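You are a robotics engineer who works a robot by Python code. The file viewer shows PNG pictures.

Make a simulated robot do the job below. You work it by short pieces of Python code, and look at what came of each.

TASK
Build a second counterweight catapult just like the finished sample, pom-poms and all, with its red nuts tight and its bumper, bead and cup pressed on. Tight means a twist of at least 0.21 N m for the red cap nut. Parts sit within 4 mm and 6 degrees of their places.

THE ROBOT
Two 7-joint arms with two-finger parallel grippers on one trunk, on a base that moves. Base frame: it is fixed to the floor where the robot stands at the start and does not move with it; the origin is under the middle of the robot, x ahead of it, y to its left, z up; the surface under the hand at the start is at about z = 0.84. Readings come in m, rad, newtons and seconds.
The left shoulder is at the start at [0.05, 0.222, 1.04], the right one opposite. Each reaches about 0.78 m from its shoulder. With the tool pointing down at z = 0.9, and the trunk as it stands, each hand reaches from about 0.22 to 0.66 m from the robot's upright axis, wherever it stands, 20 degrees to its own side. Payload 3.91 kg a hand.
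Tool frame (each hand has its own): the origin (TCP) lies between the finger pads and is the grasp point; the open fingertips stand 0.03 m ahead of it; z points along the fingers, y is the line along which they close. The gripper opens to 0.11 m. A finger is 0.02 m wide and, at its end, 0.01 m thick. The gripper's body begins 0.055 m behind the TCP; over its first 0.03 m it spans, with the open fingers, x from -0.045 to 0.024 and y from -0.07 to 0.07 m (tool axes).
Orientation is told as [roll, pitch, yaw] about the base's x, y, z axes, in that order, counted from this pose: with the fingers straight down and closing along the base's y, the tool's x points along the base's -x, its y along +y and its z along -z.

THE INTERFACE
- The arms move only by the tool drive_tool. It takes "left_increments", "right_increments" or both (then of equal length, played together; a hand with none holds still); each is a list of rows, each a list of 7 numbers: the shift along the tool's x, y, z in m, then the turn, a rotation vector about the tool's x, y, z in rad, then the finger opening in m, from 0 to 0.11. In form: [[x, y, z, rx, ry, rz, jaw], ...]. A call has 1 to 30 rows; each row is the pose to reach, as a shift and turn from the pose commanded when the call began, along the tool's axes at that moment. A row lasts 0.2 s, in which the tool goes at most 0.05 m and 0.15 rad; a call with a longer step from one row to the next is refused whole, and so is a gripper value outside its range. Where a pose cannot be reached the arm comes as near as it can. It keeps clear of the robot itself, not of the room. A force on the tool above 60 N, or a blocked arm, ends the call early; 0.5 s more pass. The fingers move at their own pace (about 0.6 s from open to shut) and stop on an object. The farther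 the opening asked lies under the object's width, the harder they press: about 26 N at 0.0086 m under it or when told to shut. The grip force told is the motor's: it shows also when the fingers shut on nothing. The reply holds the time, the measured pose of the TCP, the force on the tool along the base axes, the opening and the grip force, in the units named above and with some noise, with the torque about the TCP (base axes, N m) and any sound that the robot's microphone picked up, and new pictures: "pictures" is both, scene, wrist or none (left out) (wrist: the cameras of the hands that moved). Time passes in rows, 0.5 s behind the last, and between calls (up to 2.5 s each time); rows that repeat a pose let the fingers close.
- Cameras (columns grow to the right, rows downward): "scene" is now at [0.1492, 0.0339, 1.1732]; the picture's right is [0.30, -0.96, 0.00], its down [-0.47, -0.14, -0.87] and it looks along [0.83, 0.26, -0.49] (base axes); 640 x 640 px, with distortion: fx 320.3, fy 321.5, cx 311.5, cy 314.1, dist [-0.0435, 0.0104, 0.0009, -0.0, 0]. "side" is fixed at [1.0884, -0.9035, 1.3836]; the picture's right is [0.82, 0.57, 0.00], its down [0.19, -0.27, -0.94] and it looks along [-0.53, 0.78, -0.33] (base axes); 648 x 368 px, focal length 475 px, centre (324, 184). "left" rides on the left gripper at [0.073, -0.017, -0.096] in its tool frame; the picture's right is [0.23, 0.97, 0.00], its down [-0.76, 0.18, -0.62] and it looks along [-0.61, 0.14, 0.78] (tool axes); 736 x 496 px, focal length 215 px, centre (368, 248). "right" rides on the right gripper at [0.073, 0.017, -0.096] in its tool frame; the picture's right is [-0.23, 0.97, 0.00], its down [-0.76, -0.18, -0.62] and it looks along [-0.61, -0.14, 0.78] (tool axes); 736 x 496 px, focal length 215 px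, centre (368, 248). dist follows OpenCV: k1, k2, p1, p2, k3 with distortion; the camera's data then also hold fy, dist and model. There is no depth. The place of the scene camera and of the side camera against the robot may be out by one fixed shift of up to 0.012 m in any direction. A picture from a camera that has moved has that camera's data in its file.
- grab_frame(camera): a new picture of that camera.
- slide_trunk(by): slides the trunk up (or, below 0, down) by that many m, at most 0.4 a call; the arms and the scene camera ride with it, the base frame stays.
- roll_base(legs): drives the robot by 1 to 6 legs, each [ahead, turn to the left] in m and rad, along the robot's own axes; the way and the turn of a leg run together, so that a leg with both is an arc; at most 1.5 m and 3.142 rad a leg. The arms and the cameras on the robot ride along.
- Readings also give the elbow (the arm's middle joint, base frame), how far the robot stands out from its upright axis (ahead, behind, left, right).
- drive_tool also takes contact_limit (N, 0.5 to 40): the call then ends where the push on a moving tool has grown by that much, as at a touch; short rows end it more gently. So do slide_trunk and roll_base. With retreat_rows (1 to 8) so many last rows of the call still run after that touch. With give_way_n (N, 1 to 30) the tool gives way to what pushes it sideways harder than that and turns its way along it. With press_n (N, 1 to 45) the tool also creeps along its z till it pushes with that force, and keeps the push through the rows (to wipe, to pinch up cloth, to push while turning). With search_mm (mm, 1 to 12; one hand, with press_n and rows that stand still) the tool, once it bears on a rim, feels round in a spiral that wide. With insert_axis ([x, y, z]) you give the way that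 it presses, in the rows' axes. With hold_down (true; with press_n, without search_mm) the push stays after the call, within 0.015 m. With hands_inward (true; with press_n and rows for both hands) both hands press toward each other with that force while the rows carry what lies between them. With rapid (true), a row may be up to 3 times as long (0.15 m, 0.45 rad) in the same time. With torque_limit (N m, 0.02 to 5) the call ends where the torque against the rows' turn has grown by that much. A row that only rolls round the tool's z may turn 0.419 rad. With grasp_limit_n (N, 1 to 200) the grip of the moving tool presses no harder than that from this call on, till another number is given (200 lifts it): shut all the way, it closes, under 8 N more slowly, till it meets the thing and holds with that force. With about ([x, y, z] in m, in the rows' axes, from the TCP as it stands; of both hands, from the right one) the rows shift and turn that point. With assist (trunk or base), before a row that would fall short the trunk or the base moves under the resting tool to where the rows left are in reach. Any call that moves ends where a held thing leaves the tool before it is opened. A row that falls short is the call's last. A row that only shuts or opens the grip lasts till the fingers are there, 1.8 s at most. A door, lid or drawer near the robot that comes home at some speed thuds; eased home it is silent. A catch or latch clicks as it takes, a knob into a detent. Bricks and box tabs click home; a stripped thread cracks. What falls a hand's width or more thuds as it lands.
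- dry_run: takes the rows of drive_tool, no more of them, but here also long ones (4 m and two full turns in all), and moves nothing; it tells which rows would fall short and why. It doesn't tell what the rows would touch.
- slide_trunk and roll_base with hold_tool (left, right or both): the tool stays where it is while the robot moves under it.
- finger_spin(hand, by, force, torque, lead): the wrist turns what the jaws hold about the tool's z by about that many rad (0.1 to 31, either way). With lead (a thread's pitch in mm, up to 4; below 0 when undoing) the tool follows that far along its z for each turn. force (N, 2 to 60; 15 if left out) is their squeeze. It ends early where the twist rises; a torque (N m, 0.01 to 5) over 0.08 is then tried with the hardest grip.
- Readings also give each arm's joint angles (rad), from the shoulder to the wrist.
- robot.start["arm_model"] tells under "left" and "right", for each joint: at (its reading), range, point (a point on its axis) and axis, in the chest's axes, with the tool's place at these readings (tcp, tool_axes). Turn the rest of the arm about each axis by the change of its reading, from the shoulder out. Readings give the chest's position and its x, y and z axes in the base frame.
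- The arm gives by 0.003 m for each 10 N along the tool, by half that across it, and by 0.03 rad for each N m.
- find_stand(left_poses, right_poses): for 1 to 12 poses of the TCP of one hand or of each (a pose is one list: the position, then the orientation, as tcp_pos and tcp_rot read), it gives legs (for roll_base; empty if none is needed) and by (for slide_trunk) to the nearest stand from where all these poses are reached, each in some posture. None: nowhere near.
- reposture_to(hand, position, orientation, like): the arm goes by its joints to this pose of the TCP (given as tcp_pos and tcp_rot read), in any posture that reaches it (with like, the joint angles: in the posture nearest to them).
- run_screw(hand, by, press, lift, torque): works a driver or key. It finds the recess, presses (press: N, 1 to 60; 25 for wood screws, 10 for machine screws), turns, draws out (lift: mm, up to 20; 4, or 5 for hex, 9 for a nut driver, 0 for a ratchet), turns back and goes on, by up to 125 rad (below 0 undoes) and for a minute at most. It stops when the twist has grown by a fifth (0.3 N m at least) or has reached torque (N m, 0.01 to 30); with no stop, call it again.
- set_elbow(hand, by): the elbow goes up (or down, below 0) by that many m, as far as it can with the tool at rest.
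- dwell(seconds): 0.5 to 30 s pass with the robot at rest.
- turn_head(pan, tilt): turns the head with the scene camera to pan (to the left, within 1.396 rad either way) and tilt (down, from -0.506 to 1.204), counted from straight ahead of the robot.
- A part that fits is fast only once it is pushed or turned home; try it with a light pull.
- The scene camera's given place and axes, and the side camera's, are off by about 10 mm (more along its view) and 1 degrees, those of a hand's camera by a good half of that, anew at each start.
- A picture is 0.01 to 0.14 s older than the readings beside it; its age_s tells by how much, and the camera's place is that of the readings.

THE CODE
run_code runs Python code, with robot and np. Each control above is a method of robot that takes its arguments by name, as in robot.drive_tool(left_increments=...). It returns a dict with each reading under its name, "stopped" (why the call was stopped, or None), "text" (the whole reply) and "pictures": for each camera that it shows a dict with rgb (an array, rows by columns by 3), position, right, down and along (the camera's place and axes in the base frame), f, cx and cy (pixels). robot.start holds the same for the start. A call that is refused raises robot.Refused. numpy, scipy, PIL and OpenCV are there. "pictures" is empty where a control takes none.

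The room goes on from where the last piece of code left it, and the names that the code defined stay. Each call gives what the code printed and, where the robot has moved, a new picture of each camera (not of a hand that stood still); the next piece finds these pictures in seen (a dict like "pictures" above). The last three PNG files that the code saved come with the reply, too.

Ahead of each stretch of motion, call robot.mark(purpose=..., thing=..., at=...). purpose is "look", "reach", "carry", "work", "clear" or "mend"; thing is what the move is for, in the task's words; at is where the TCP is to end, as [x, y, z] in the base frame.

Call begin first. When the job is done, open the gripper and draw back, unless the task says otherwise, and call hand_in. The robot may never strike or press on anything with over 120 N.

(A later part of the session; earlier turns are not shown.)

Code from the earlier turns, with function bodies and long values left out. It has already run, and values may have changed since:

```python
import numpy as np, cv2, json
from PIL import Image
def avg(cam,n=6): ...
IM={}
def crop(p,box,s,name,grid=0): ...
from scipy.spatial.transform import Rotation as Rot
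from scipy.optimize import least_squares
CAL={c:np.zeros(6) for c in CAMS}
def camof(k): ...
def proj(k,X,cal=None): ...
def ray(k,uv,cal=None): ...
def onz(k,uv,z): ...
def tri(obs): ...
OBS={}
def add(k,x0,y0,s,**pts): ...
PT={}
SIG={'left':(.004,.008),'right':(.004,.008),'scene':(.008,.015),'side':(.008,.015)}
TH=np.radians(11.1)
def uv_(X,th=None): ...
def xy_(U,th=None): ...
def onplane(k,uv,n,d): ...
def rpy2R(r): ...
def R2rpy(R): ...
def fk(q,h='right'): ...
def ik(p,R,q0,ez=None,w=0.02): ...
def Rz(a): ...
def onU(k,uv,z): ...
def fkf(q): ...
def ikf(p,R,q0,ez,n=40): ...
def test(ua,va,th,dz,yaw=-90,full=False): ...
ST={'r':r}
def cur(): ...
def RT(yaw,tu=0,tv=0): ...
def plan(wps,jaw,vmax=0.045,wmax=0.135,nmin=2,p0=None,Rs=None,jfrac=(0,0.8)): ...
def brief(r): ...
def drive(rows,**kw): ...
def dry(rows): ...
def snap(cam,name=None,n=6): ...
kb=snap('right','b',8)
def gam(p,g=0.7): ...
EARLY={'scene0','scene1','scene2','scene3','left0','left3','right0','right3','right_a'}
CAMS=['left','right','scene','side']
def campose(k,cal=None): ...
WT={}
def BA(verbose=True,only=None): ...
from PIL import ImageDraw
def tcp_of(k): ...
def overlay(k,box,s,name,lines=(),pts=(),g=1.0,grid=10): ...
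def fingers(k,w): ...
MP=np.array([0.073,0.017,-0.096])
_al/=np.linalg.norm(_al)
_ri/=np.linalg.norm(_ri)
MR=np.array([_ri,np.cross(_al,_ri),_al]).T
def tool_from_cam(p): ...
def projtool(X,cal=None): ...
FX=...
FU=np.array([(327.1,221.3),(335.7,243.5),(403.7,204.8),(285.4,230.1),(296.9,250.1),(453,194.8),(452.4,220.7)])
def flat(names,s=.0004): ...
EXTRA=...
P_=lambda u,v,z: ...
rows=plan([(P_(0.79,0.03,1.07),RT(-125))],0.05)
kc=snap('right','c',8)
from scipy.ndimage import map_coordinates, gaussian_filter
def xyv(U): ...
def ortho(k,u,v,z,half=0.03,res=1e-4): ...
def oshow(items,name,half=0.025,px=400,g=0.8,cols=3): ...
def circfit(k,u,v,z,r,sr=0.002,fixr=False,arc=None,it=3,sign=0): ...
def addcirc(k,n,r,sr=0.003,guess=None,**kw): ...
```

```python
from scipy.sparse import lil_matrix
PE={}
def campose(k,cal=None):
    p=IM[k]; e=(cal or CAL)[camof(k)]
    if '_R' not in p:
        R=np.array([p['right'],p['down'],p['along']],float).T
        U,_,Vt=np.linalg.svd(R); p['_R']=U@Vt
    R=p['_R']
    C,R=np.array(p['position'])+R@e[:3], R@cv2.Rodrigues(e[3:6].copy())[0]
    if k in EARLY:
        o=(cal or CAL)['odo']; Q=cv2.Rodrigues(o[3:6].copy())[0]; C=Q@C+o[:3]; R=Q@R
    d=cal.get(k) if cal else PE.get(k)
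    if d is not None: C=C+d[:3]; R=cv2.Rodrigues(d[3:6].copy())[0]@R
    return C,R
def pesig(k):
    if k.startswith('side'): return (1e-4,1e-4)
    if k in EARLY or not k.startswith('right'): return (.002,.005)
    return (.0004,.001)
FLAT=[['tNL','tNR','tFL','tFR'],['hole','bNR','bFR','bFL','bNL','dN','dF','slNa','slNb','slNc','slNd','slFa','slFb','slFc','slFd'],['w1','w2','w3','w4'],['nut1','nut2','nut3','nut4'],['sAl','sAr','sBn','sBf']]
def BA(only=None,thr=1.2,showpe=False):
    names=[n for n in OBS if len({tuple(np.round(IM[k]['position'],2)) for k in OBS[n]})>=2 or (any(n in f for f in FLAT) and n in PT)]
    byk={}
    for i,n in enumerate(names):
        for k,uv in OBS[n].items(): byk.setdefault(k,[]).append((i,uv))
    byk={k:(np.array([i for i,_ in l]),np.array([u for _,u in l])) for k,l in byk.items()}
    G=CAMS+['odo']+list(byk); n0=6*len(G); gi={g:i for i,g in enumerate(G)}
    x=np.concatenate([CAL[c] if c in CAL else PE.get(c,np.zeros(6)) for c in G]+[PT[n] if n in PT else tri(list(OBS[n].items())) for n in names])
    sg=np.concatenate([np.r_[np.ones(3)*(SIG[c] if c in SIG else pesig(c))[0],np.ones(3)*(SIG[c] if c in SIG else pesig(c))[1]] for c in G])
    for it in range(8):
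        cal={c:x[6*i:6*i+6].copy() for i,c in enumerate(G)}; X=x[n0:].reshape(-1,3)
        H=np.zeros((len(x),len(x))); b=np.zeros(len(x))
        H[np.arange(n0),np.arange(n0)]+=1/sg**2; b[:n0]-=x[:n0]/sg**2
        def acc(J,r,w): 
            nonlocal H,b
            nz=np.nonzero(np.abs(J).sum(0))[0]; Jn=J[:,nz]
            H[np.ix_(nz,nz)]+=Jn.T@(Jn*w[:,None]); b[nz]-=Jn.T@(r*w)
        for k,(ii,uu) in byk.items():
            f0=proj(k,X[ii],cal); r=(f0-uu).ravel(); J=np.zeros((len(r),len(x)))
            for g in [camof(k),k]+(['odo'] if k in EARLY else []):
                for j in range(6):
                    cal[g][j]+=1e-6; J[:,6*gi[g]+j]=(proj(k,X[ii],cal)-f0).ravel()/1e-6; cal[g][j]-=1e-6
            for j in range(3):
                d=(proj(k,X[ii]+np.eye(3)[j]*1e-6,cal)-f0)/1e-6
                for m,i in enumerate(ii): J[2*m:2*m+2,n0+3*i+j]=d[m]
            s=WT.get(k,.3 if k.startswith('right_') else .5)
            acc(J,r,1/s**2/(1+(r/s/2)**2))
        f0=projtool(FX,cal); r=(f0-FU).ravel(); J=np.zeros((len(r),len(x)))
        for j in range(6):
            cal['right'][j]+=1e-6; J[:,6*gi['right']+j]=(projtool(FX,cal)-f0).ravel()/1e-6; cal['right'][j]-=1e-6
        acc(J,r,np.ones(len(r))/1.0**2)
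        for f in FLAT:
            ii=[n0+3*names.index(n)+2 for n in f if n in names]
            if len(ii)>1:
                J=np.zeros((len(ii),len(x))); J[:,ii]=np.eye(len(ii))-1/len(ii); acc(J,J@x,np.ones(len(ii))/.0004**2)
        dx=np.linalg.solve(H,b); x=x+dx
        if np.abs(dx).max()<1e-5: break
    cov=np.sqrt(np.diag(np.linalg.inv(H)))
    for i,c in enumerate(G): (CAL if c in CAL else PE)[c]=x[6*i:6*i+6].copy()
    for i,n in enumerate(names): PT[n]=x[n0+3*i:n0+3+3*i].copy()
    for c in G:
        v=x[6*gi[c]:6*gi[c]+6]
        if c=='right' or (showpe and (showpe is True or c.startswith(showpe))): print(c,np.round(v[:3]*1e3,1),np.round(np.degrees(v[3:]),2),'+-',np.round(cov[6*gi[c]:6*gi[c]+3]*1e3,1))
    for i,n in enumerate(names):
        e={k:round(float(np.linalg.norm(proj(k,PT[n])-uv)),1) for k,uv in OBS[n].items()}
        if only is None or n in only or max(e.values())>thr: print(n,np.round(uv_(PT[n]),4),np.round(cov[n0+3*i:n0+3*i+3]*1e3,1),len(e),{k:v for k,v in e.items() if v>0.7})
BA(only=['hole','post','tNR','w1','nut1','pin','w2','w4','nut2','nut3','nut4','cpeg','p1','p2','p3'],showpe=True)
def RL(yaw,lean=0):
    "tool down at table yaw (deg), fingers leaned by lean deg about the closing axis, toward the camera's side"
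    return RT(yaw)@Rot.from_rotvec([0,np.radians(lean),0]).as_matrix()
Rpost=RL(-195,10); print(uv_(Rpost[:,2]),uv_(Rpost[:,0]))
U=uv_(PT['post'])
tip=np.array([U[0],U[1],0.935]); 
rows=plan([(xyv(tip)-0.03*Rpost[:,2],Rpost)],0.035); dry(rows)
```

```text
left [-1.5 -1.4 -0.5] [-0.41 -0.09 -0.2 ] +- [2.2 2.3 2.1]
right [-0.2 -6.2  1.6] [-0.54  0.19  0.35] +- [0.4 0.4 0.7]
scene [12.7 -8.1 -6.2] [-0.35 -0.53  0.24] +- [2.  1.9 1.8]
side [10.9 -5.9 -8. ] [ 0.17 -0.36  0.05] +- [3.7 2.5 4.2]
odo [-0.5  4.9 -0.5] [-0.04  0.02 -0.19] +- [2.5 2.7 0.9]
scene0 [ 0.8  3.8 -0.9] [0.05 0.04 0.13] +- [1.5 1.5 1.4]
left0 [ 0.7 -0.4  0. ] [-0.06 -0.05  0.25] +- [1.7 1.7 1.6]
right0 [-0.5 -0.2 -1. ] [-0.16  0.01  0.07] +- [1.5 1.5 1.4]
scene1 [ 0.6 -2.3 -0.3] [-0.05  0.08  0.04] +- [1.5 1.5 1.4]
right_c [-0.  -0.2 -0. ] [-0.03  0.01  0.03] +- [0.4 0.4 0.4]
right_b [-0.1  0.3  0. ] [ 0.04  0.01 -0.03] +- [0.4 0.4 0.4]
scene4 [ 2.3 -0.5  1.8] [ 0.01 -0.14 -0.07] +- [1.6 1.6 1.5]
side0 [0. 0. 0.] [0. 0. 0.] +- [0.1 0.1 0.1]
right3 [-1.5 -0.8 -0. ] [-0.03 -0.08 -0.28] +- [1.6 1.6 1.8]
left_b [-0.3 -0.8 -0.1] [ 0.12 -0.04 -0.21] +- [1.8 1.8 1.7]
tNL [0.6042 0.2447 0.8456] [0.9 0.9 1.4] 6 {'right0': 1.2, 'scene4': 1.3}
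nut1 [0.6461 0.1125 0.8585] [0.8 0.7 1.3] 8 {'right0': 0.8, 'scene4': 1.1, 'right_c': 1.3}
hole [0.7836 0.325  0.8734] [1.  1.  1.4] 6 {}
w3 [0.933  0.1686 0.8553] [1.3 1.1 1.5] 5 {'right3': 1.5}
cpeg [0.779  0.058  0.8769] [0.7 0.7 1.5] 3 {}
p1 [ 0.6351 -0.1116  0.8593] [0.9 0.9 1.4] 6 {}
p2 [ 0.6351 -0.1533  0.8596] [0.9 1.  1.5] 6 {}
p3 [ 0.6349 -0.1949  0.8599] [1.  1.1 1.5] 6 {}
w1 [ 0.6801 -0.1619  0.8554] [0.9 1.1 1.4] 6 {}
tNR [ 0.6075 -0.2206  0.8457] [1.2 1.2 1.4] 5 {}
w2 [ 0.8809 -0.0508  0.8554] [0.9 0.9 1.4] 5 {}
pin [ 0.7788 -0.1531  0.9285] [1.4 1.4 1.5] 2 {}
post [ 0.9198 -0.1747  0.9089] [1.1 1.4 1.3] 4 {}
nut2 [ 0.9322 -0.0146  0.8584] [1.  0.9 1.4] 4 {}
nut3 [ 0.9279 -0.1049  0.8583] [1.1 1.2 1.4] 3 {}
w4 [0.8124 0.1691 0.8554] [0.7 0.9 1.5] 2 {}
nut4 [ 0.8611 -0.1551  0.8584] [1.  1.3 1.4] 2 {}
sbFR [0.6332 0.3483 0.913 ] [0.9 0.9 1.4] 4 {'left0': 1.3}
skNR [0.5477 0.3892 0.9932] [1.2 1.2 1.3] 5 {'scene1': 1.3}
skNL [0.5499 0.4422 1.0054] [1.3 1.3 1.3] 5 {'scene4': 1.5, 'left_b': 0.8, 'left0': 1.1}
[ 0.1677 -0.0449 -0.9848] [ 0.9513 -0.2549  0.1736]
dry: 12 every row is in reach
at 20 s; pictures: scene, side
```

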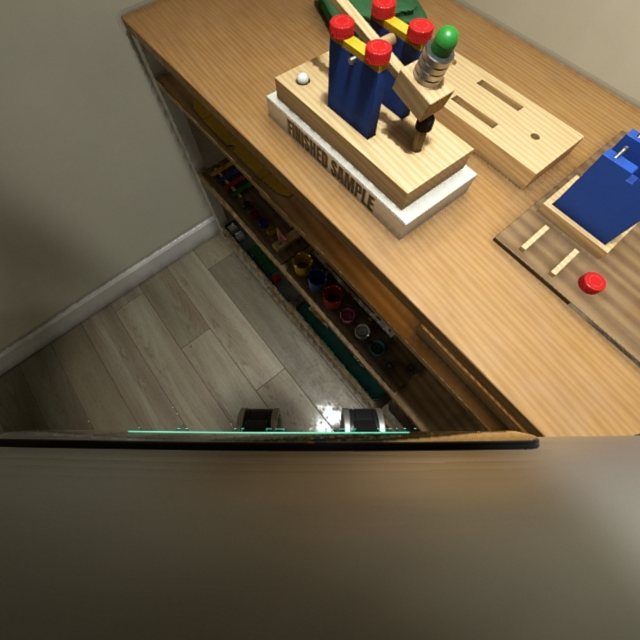

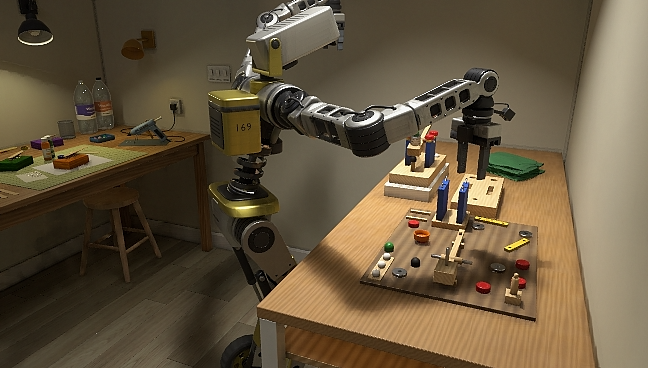

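```python
tip=np.array([U[0],U[1],0.94]); 
rows=plan([(xyv(tip)-0.03*Rpost[:,2],Rpost)],0.035)
drive(rows); kd=snap('right','d',8)
def tcheck(k):
    p,R=tool_from_cam(IM[k]); q,Q=IM[k]['tcp']; print('cam-tcp',np.round(uv_(p-q)*1e3,1),np.round(np.degrees(uv_(Rot.from_matrix(R@Q.T).as_rotvec())),2))
for k in ['right_a',kb,kc,kd]: tcheck(k)
overlay(kd,(130,60,530,330),3.5,'a.png',pts=[PT[n] for n in ['post','nut2','nut3','nut4','w2','pin','cpeg','w1','p1','p2','p3','tFR']],g=.8)
```

```text
t 22.5 stop None U [ 0.9108 -0.174   0.9684] rpy [ -0.11  10.08 164.91] F [ 0.  -0.3 -1. ] T [ 0.02  0.02 -0.03] w 0.0352 g 0.0
   q [2.257, 1.6, -2.231, 0.726, -1.651, 1.407, 0.298] elb [ 0.592 -0.157  1.155] chest z 1.1605
   >> right joints allow a turn about the tool's z of: [2.618, -3.316]
   >> stops so far: 1
cam-tcp [-0.4 -1.9  1.3] [0.08 0.15 0.01]
cam-tcp [ 0.9 -1.1  0.5] [-0.09  0.02  0.18]
cam-tcp [ 0.1 -0.2  1.7] [-0.08  0.03 -0.16]
cam-tcp [ 1.9 -0.3  2.6] [0.08 0.2  0.07]
at 22 s; pictures: scene, right, side, a.png
```

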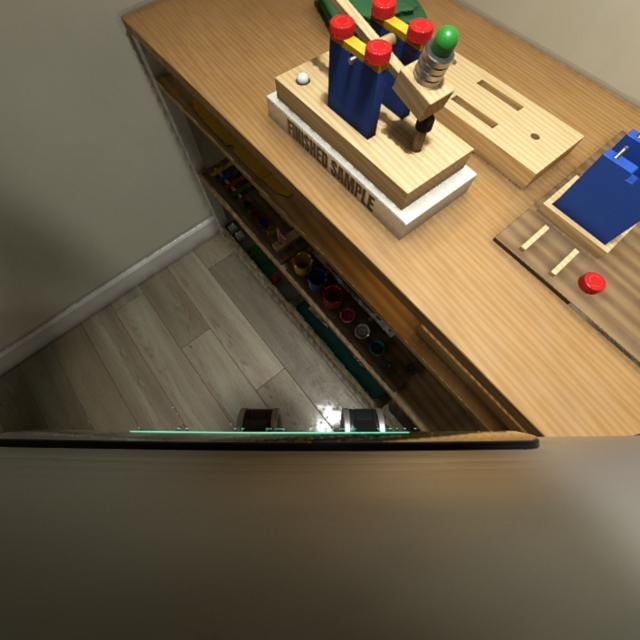

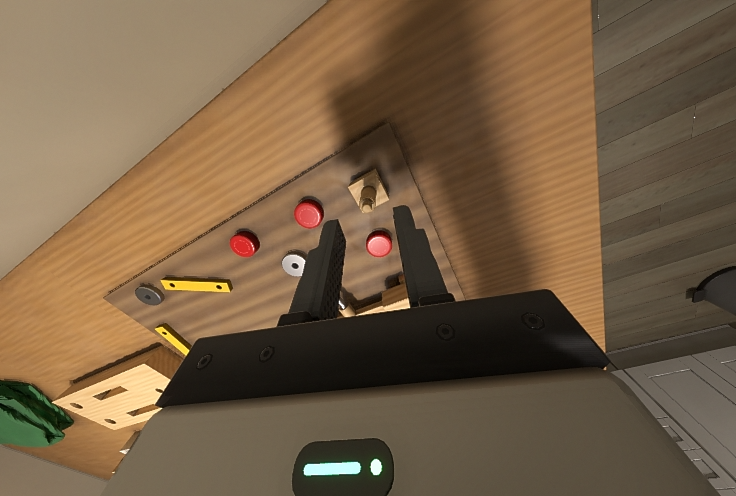

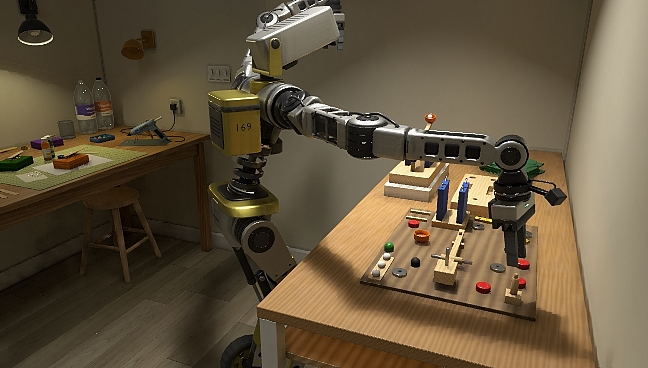

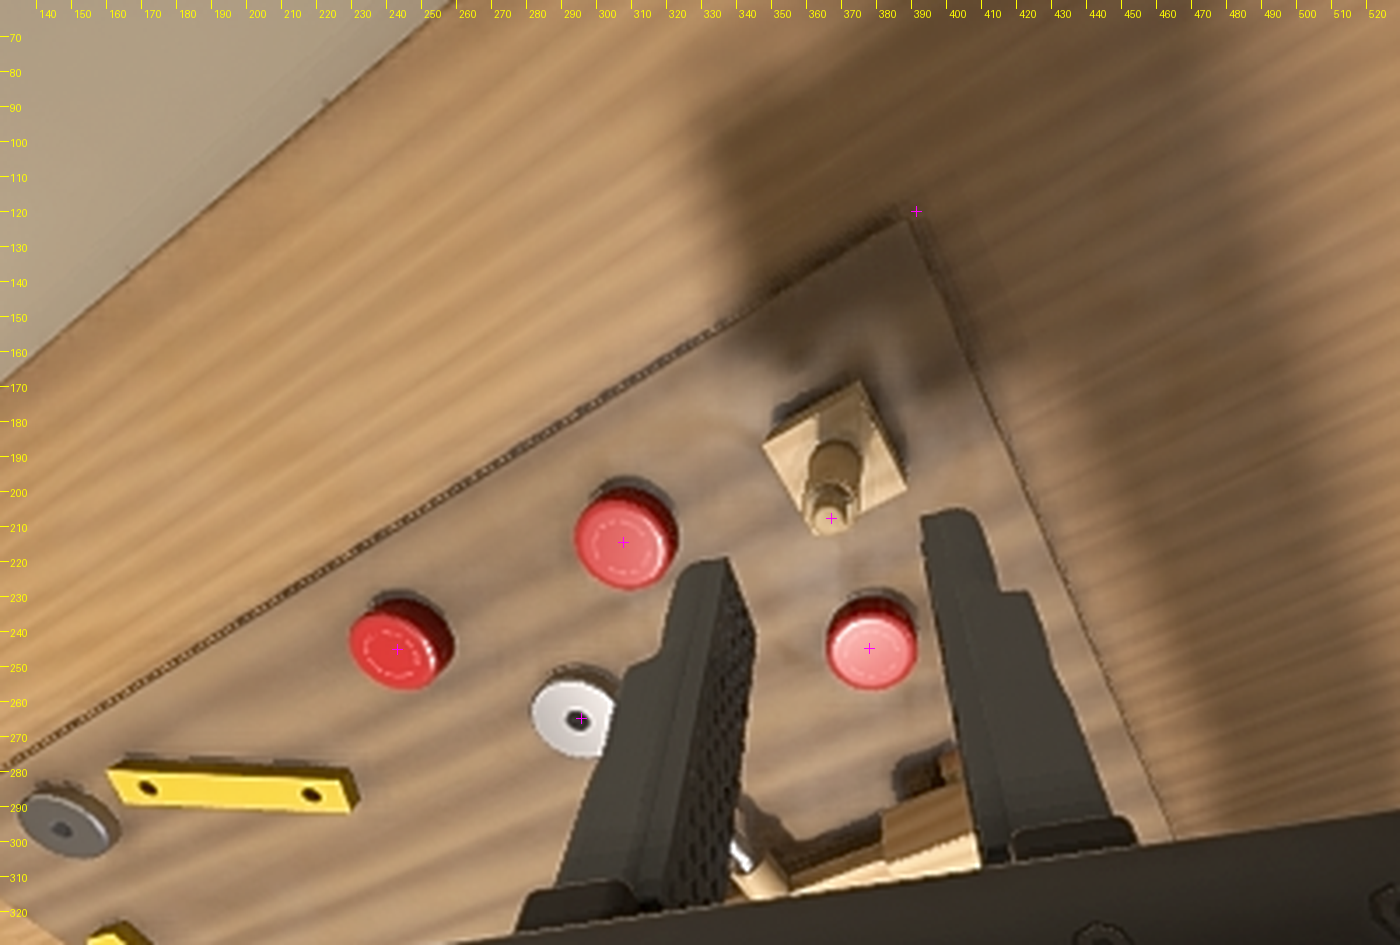

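```python
add(kd,130,60,3.5,post=(829,519),nut3=(624,546),nut4=(871,652),nut2=(394,650),w2=(577,720),w3=(62,830),sAl=(147,788),sAr=(311,794),tFR=(909,221),pbFR=(861,383),pbFL=(763,445),pbNR=(908,489))
add(kc,100,0,2.6,pbFR=(1157,456),pbFL=(1127,431),pbNL=(1085,474),pbNR=(1113,509))
OBS['nut1'].pop(kc)
BA(only=['hole','post','tNR','w1','nut1','pin','w2','w4','nut2','nut3','nut4','cpeg','pbFR','pbFL','pbNR'],showpe='right_')
U=uv_(PT['post'])
def cyl(u,v,z0,z1,r,col=(0,255,255)):
    t=np.linspace(0,2*np.pi,40); return [(xyv(np.c_[u+r*np.cos(t),v+r*np.sin(t),np.full(40,z)]),col) for z in (z0,z1)]
overlay(kd,(335,160,405,225),14,'a.png',g=.8)
overlay(kc,(505,155,570,210),14,'b.png',g=.8)
overlay(kd,(40,330,200,440),7,'c.png',pts=[PT[n] for n in ['hole','dF','dN','bFR','bFL','slFa','slFb','slFc','slFd','slNa','slNb','sBf'] if n in PT])
```

```text
right [-0.3 -6.1  1.7] [-0.49  0.22  0.26] +- [0.4 0.4 0.7]
right_c [-0.1 -0.1  0.1] [-0.01  0.03 -0.02] +- [0.4 0.3 0.4]
right_b [0.  0.2 0.1] [ 0.02 -0.01 -0.02] +- [0.4 0.4 0.4]
right_d [-0.  -0.1 -0.2] [-0.03 -0.01  0.05] +- [0.4 0.4 0.4]
tNL [0.604  0.2446 0.8463] [0.8 0.8 1. ] 6 {'right0': 1.2, 'scene4': 1.3}
nut1 [0.6459 0.1121 0.8589] [0.7 0.7 0.9] 7 {'scene4': 1.5}
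hole [0.7831 0.3251 0.8739] [0.9 0.8 1.1] 6 {}
w3 [0.9323 0.1693 0.856 ] [0.8 0.8 1. ] 6 {'right3': 1.3}
cpeg [0.779  0.0584 0.8773] [0.6 0.6 1.2] 3 {}
w1 [ 0.6804 -0.1611  0.8559] [0.6 0.7 1. ] 6 {}
tNR [ 0.6079 -0.2198  0.8463] [0.9 0.9 1. ] 5 {}
w2 [ 0.8808 -0.05    0.8559] [0.5 0.5 0.9] 6 {}
pin [ 0.7788 -0.1523  0.9288] [1.2 1.1 1.2] 2 {}
post [ 0.9198 -0.1743  0.9087] [0.5 0.5 0.9] 5 {}
nut2 [ 0.9322 -0.014   0.8587] [0.5 0.5 0.9] 5 {}
nut3 [ 0.9273 -0.1046  0.8587] [0.5 0.5 0.9] 4 {}
w4 [0.8122 0.1695 0.856 ] [0.7 0.7 1. ] 2 {}
nut4 [ 0.8602 -0.1553  0.8589] [0.5 0.5 0.9] 3 {'right_c': 0.9}
sbFR [0.6329 0.3481 0.9135] [0.8 0.8 1.2] 4 {'left0': 1.3}
skNR [0.5477 0.3889 0.9935] [1.1 1.1 1.2] 5 {'scene1': 1.3}
skNL [0.5498 0.442  1.0057] [1.2 1.2 1.2] 5 {'scene4': 1.5, 'left_b': 0.8, 'left0': 1.1}
pbFR [ 0.9354 -0.1902  0.8574] [0.6 0.6 1.1] 2 {'right_c': 3.9}
pbFL [ 0.933  -0.1578  0.8566] [0.5 0.5 1. ] 2 {}
pbNR [ 0.9057 -0.1897  0.8669] [0.5 0.5 1.1] 2 {}
at 22 s; pictures: a.png, b.png, c.png
```

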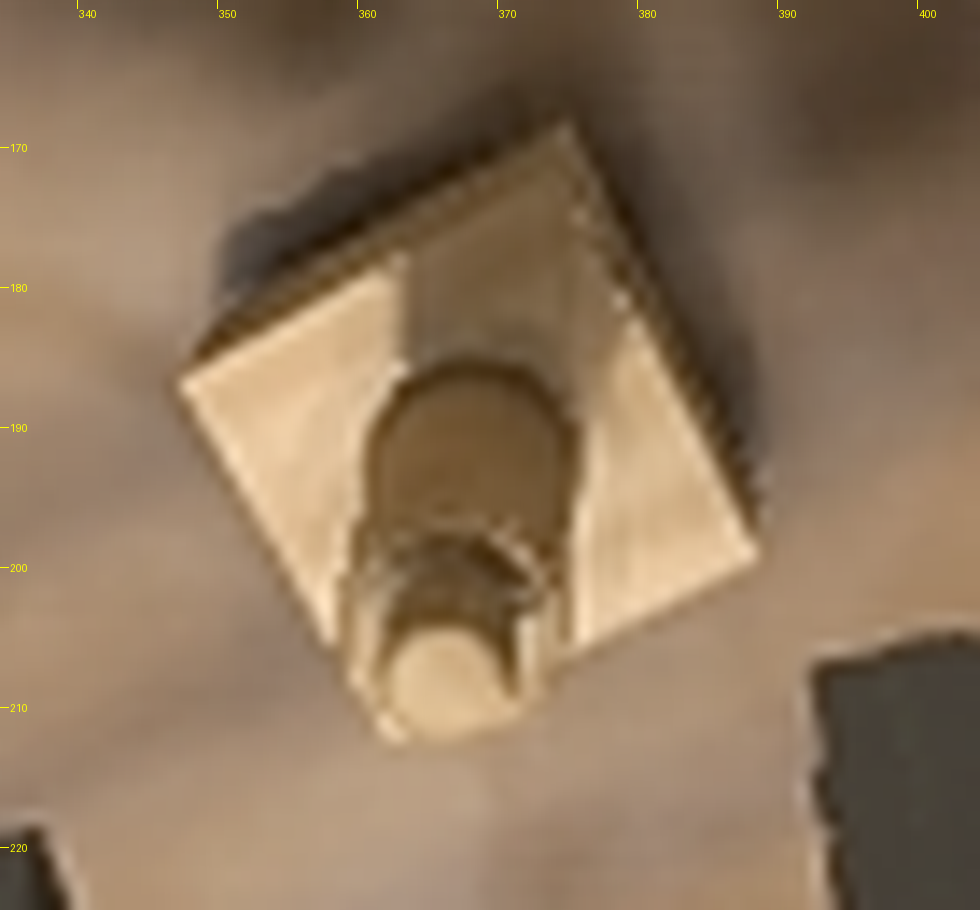

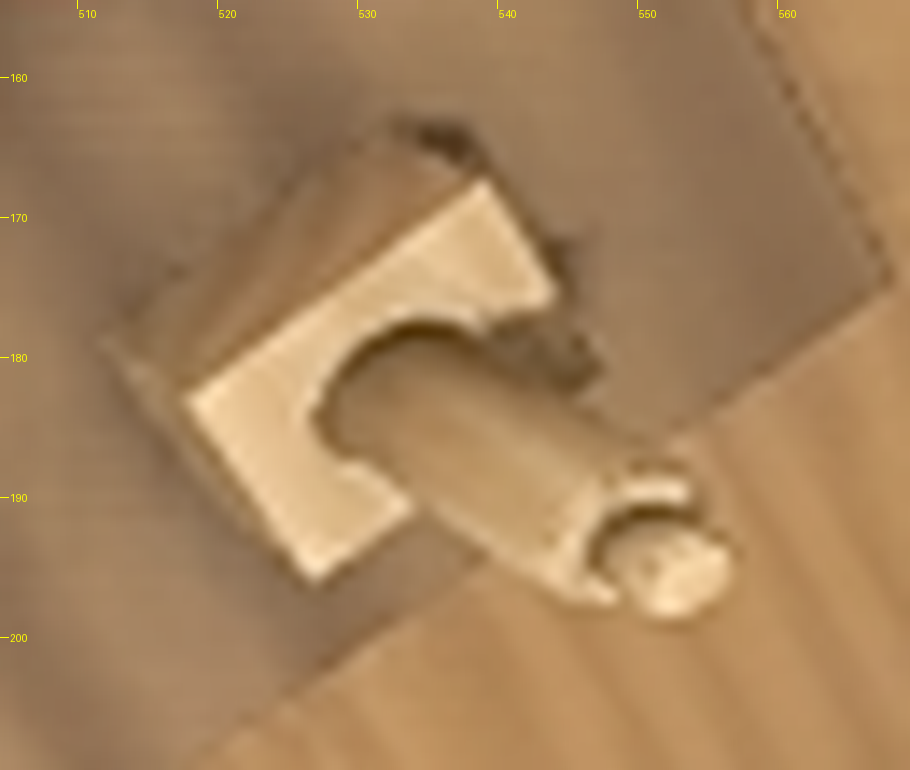

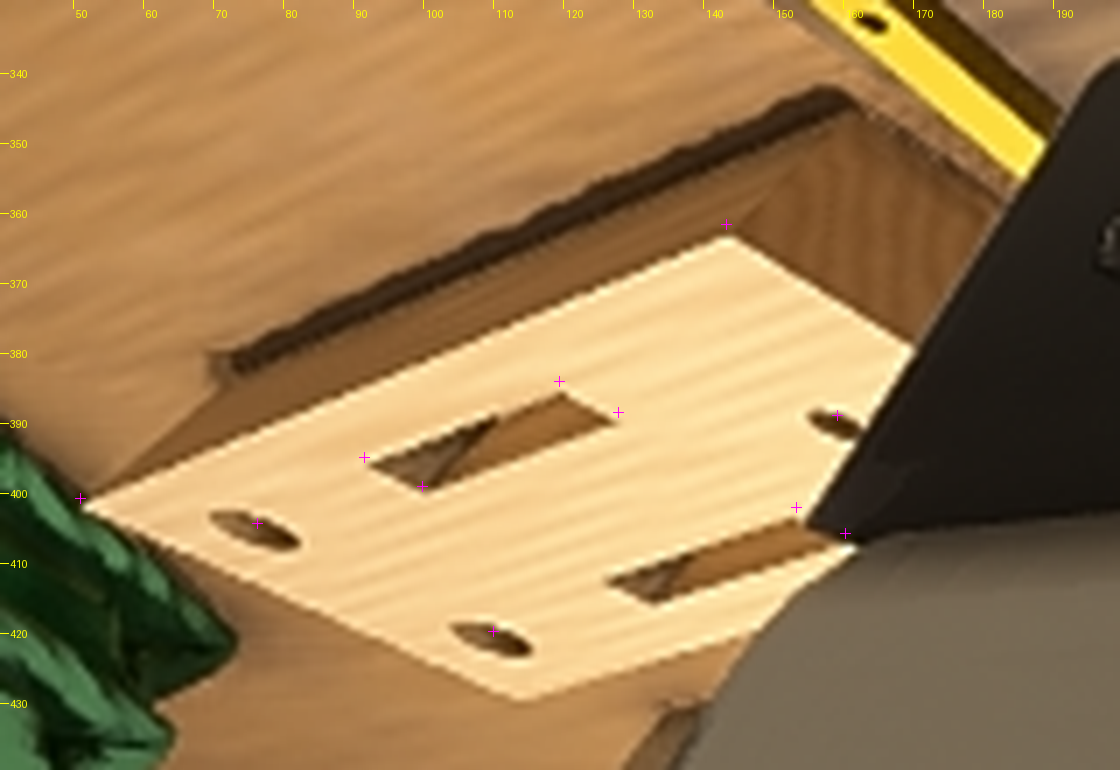

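```python
for n in ['pbFR','pbFL','pbNR','pbNL']: OBS.pop(n,None); PT.pop(n,None)
add(kd,335,160,14,post=(443,683),pbFL=(177,384),pbNR=(760,553))
add(kc,505,155,14,post=(681,573),pbFL=(487,178),pbNR=(315,582))
add(kd,40,330,7,bFR=(729,233),bFL=(82,507),bNL=(522,703),dF=(254,531),dN=(491,639),slFb=(563,392),slFa=(619,423),slFc=(367,464),slFd=(426,493),slNc=(604,582),slNd=(655,605))
BA(only=['hole','post','pbFL','pbNR','bFR','bNR','bFL','bNL','slNa','slNb','slNc','slNd','slFa','slFb','slFc','slFd','dN','dF'],showpe='right_')
def cur():
    p=robot.grab_frame(camera='right')['pictures']['right']; return tool_from_cam(p)
def where():
    p,R=cur(); print('true tcp',uv_(p),'tip',uv_(p+.03*R[:,2]),'rpy',np.round(np.degrees(R2rpy(Rz(-TH)@R)),2)); return p,R
U=uv_(PT['post'])
print(U, onU(kd,(367.7,192.2),0.867))
where()
```

```text
right [-0.3 -5.9  1.5] [-0.4   0.2   0.27] +- [0.4 0.4 0.7]
right_c [-0.1 -0.   0.1] [-0.    0.04  0.  ] +- [0.3 0.3 0.4]
right_b [-0.   0.2 -0. ] [ 0. -0.  0.] +- [0.4 0.4 0.4]
right_d [-0.  -0.1 -0.1] [-0.05 -0.02 -0.01] +- [0.4 0.4 0.4]
tNL [0.6037 0.245  0.8463] [0.7 0.7 0.9] 6 {'right0': 1.2, 'scene4': 1.3}
nut1 [0.6457 0.1125 0.8588] [0.7 0.6 0.8] 7 {'scene4': 1.5}
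hole [0.7825 0.3254 0.8745] [0.8 0.8 1. ] 6 {}
bNR [0.7175 0.2758 0.8742] [0.7 0.7 0.9] 7 {}
w3 [0.9328 0.1697 0.8557] [0.7 0.8 0.8] 6 {'right3': 1.4}
post [ 0.9199 -0.1743  0.9096] [0.5 0.5 0.8] 5 {}
bFR [0.8475 0.2758 0.8744] [0.8 0.8 0.9] 6 {}
bFL [0.8471 0.5738 0.8746] [1.3 1.5 1. ] 4 {}
bNL [0.718  0.574  0.8747] [1.3 1.4 1. ] 3 {}
dN [0.7483 0.5398 0.8746] [1.2 1.3 1. ] 4 {}
dF [0.8178 0.5392 0.8746] [1.2 1.3 1. ] 5 {}
slNa [0.7414 0.3789 0.8746] [0.9 0.8 1. ] 3 {'scene1': 0.8}
slNb [0.7564 0.3798 0.8744] [0.9 0.8 1. ] 3 {}
slFa [0.8082 0.3793 0.8749] [0.9 0.8 0.9] 4 {}
slFb [0.8237 0.3799 0.8747] [0.9 0.9 0.9] 4 {}
slFc [0.8245 0.4698 0.8743] [1. 1. 1.] 4 {}
slFd [0.8085 0.4697 0.8745] [1. 1. 1.] 4 {}
sbFR [0.6326 0.3484 0.9139] [0.8 0.8 1.1] 4 {'scene4': 0.8, 'left0': 1.4}
slNc [0.7561 0.4693 0.8746] [1.1 1.1 1. ] 3 {}
slNd [0.741  0.4682 0.8747] [1.1 1.1 1. ] 3 {}
skNR [0.5473 0.3893 0.9938] [1.1 1.  1.1] 5 {'scene1': 1.3}
skNL [0.5494 0.4424 1.0061] [1.1 1.1 1.1] 5 {'scene4': 1.5, 'left_b': 0.8, 'left0': 1.1}
pbFL [ 0.9349 -0.1595  0.8664] [0.5 0.5 0.9] 2 {}
pbNR [ 0.9056 -0.1898  0.8661] [0.5 0.5 1. ] 2 {}
[ 0.9199 -0.1743  0.9096] [ 0.9214 -0.1747  0.867 ]
true tcp [ 0.9127 -0.1743  0.971 ] tip [ 0.9177 -0.1756  0.9414] rpy [ -0.14   9.87 164.98]
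at 22 s; pictures: none, as the robot has not moved
```

```python
def grip(w=0.0,**kw):
    return drive([[0,0,0,0,0,0,float(w)]],**kw)
c=P_(0.9203,-0.1745,0.889)
rows=plan([(c-0.02*Rpost[:,2],Rpost)],0.035,vmax=0.02)
drive(rows); where()
ke=snap('right','e',4)
grip(0.0); where()
kf=snap('right','f',6)
def side(ims,name): Image.fromarray(np.hstack([np.array(i) for i in ims])).save(name)
side([overlay(k,(320,180,430,300),6,None,g=.7) for k in (ke,kf)],'a.png')
```

```text
t 24.2 stop None U [ 0.9148 -0.1742  0.9056] rpy [ -0.11  10.08 164.97] F [-0.7  0.4  0.9] T [ 0.01 -0.    0.  ] w 0.0352 g 0.1
   q [1.972, 1.515, -2.435, 0.648, -1.22, 1.147, 0.246] elb [ 0.605 -0.139  1.16 ] chest z 1.1605
   >> right joints allow a turn about the tool's z of: [2.618, -3.142]
   >> stops so far: 1
true tcp [ 0.9151 -0.1741  0.9074] tip [ 0.9201 -0.1753  0.8779] rpy [ -0.2    9.89 165.11]
t 24.7 stop None U [ 0.9154 -0.1724  0.9057] rpy [ -0.11  10.08 164.97] F [ 0.3 -0.6  1.1] T [ 0.02 -0.01  0.03] w 0.0127 g 26.2
   q [1.974, 1.515, -2.433, 0.646, -1.222, 1.148, 0.244] elb [ 0.605 -0.139  1.16 ] chest z 1.1605
   >> right joints allow a turn about the tool's z of: [2.618, -3.142]
   >> stops so far: 1
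true tcp [ 0.9153 -0.1751  0.9078] tip [ 0.9204 -0.1764  0.8782] rpy [ -0.18   9.96 165.16]
at 25 s; pictures: scene, right, side, a.png
```

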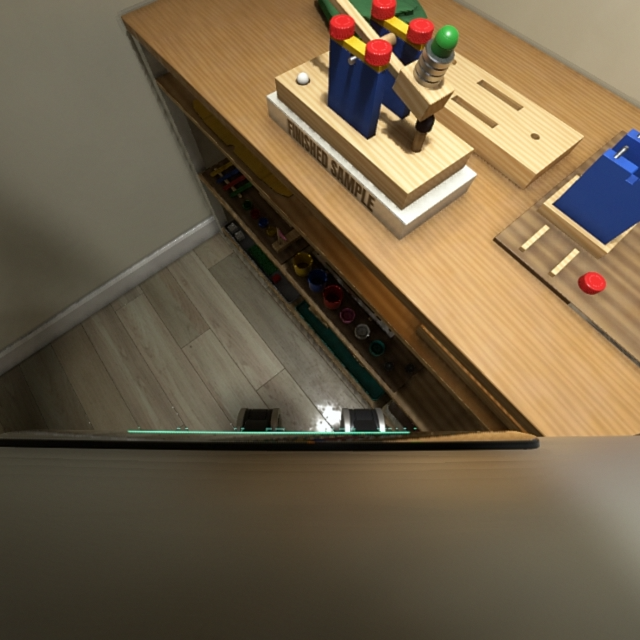

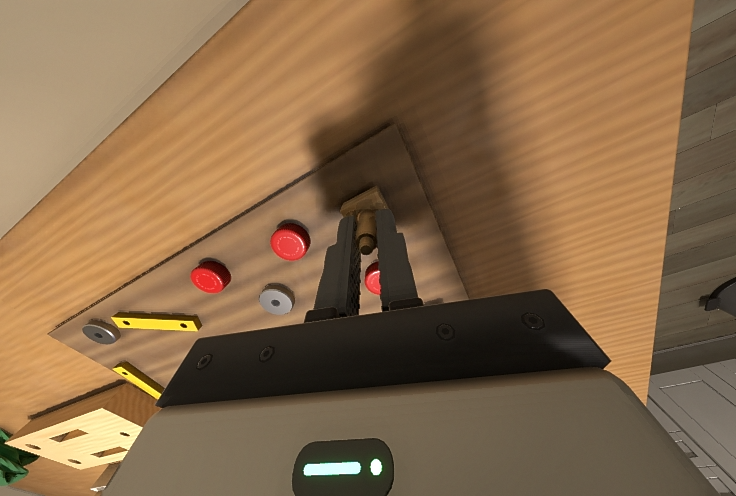

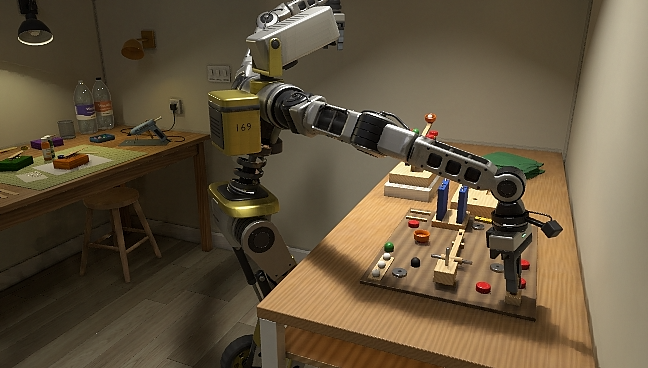

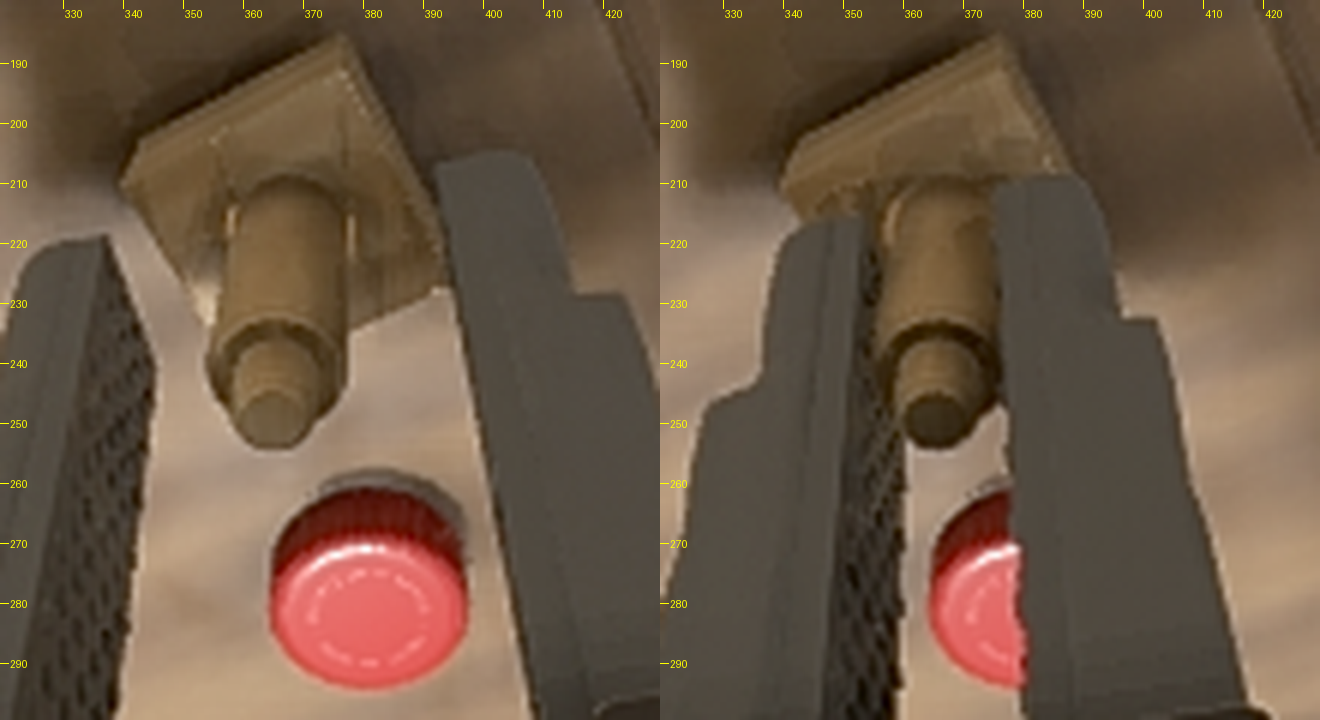

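```python
def pesig(k):
    if k.startswith('side'): return (1e-4,1e-4)
    if k in EARLY or not k.startswith('right'): return (.002,.005)
    return (.0007,.0018)
def raytool(uv):
    e=CAL['right']; C=MP+MR@e[:3]; R=MR@cv2.Rodrigues(e[3:6].copy())[0]; d=R@np.array([(uv[0]-368)/215,(uv[1]-248)/215,1.]); return C,d/np.linalg.norm(d)
def ony0(uv,y=0):
    C,d=raytool(uv); return C+d*(y-C[1])/d[1]
p,R=tool_from_cam(IM[kf])
top=R.T@(onz(kf,(365,249.5),0.9096)-p); print('top in tool',top, ony0((365,249.5)))
def curm():
    p,R=cur(); r=ST['r']; q,Q=np.array(r['right_tcp_pos']),rpy2R(r['right_tcp_rot'])
    return (p+q+[0,0,.0015])/2, R@Rot.from_rotvec(.5*Rot.from_matrix(R.T@Q).as_rotvec()).as_matrix()
p0,Rs=curm()
Rh=RL(-165,10)
ax=Rpost.T@np.array([0,0,-1.]); bot=top+ax*0.0615
H=PT['hole']
robot.mark(purpose='carry',thing='stop post',at=list(H-Rh@bot-[0,0,.02]))
rows=plan([(p0+[0,0,0.03],Rpost),(p0+[0,0,0.06]+xyv((-0.006,0.015,0)),Rpost),(P_(0.86,0.15,1.02),RL(-175,10)),(H-Rh@bot+xyv((0.006,-0.02,0.045)),Rh),(H-Rh@bot+[0,0,0.012],Rh)],None,p0=p0,Rs=Rs,vmax=0.04)
dry(rows)
drive(rows); kg=snap('right','g',8); where()
overlay(kg,(300,130,440,270),7,'a.png',pts=[H],g=.8)
overlay(kg,(100,0,636,330),2.4,'b.png',pts=[PT[n] for n in PT if uv_(PT[n])[1]>0.1],g=.9)
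```

```text
top in tool [ 0.005  -0.0004 -0.001 ] [ 0.0067  0.     -0.0032]
dry: 18 every row is in reach
t 28.8 stop None U [0.7793 0.3253 0.941 ] rpy [   0.06    9.74 -165.17] F [-0.1 -0.3 -0.6] T [0.   0.02 0.01] w 0.0127 g 25.6
   q [1.778, 0.831, -2.032, 1.255, -1.491, 1.239, 1.047] elb [0.647 0.058 1.196] chest z 1.1593
   >> right joints allow a turn about the tool's z of: [1.92, -4.014]
   >> stops so far: 1
true tcp [0.7789 0.3262 0.9432] tip [0.7839 0.3274 0.9137] rpy [   0.15    9.78 -165.05]
at 29 s; pictures: scene, right, side, a.png, b.png
```

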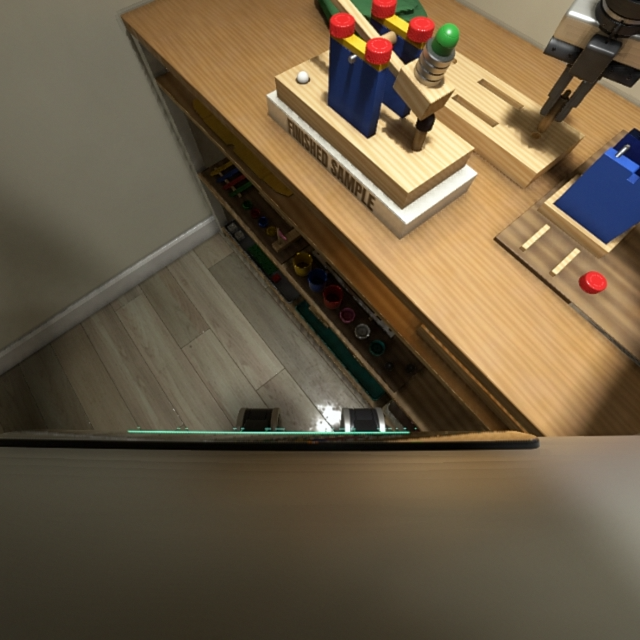

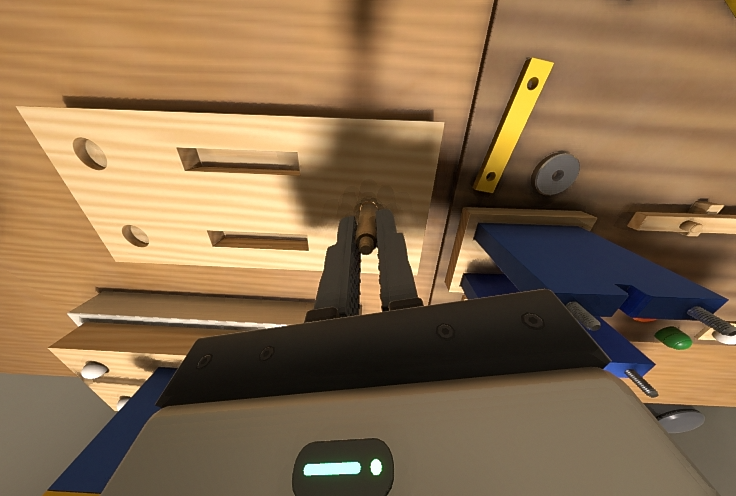

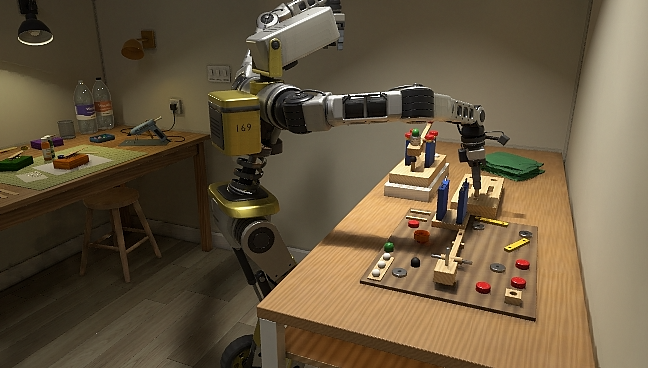

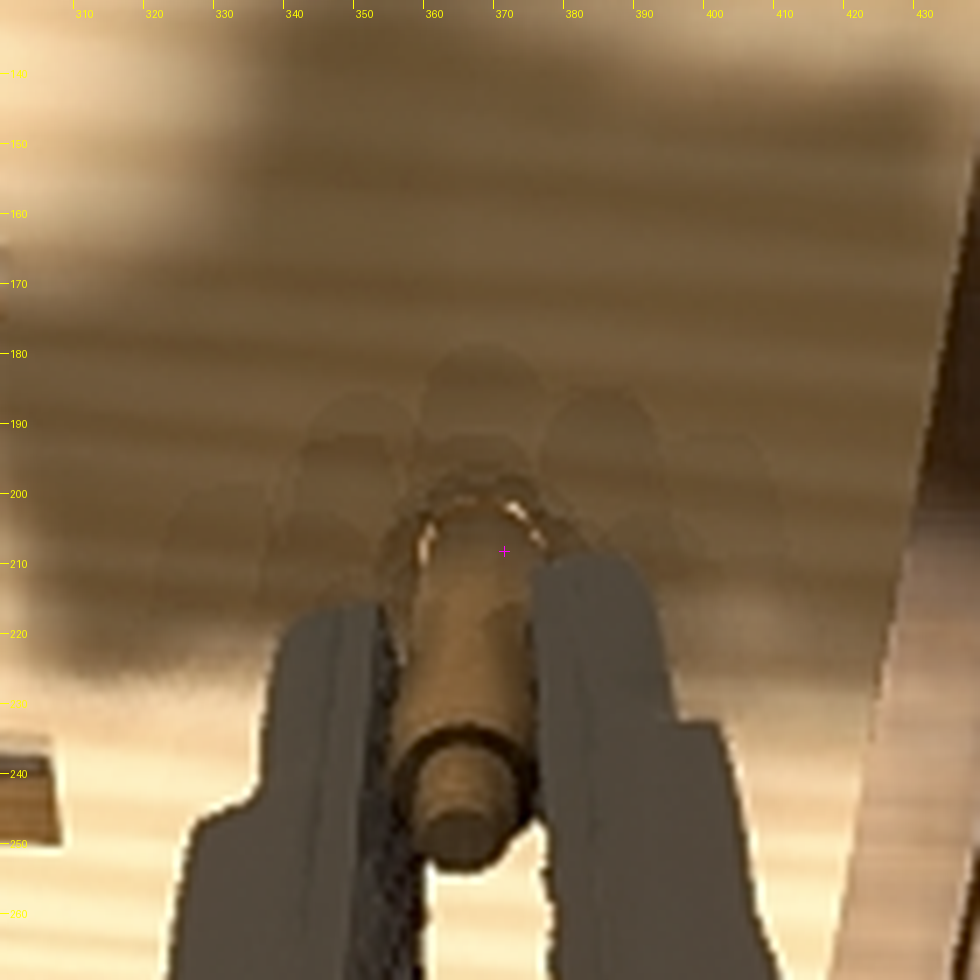

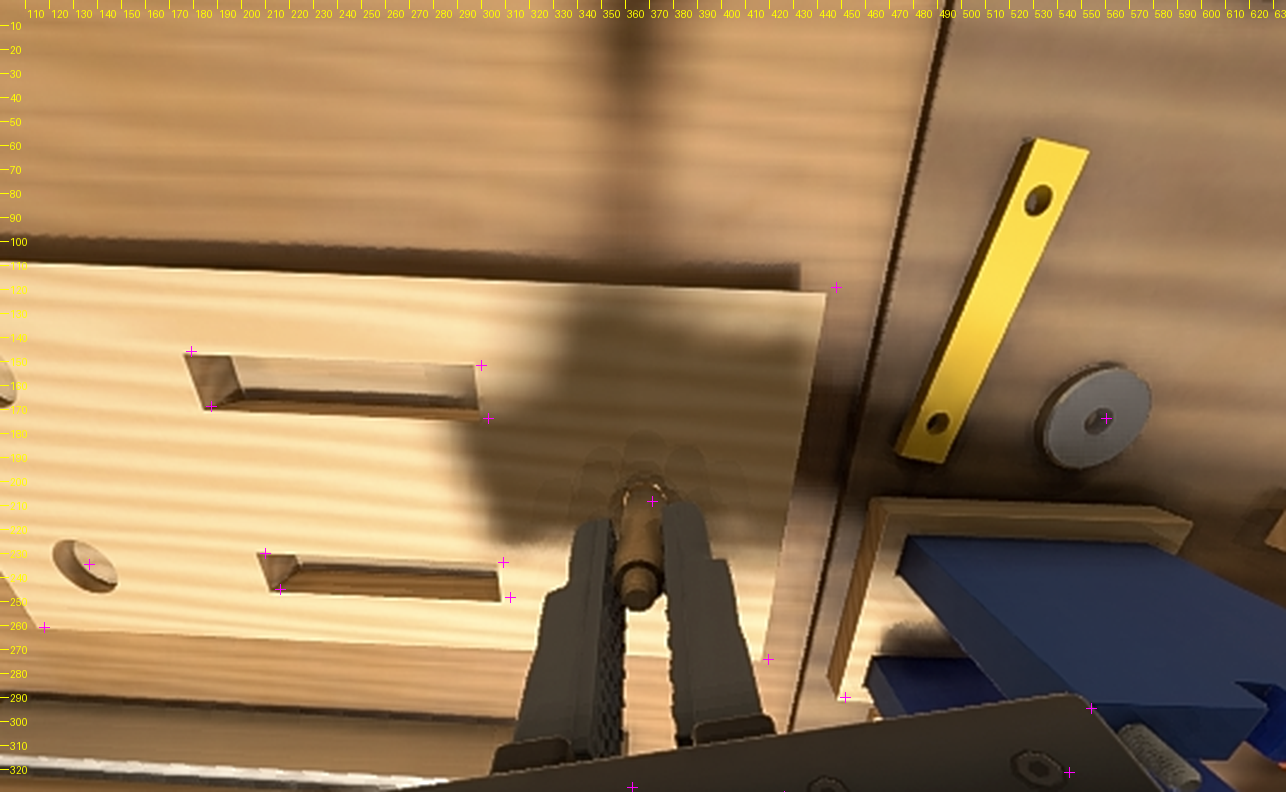

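```python
overlay(kg,(0,90,320,290),4.2,'a.png')
overlay(kg,(270,40,610,310),4,'b.png',g=.8)
overlay(kg,(560,180,736,420),5,'c.png',g=.7)
```

```text
at 29 s; pictures: a.png, b.png, c.png
```

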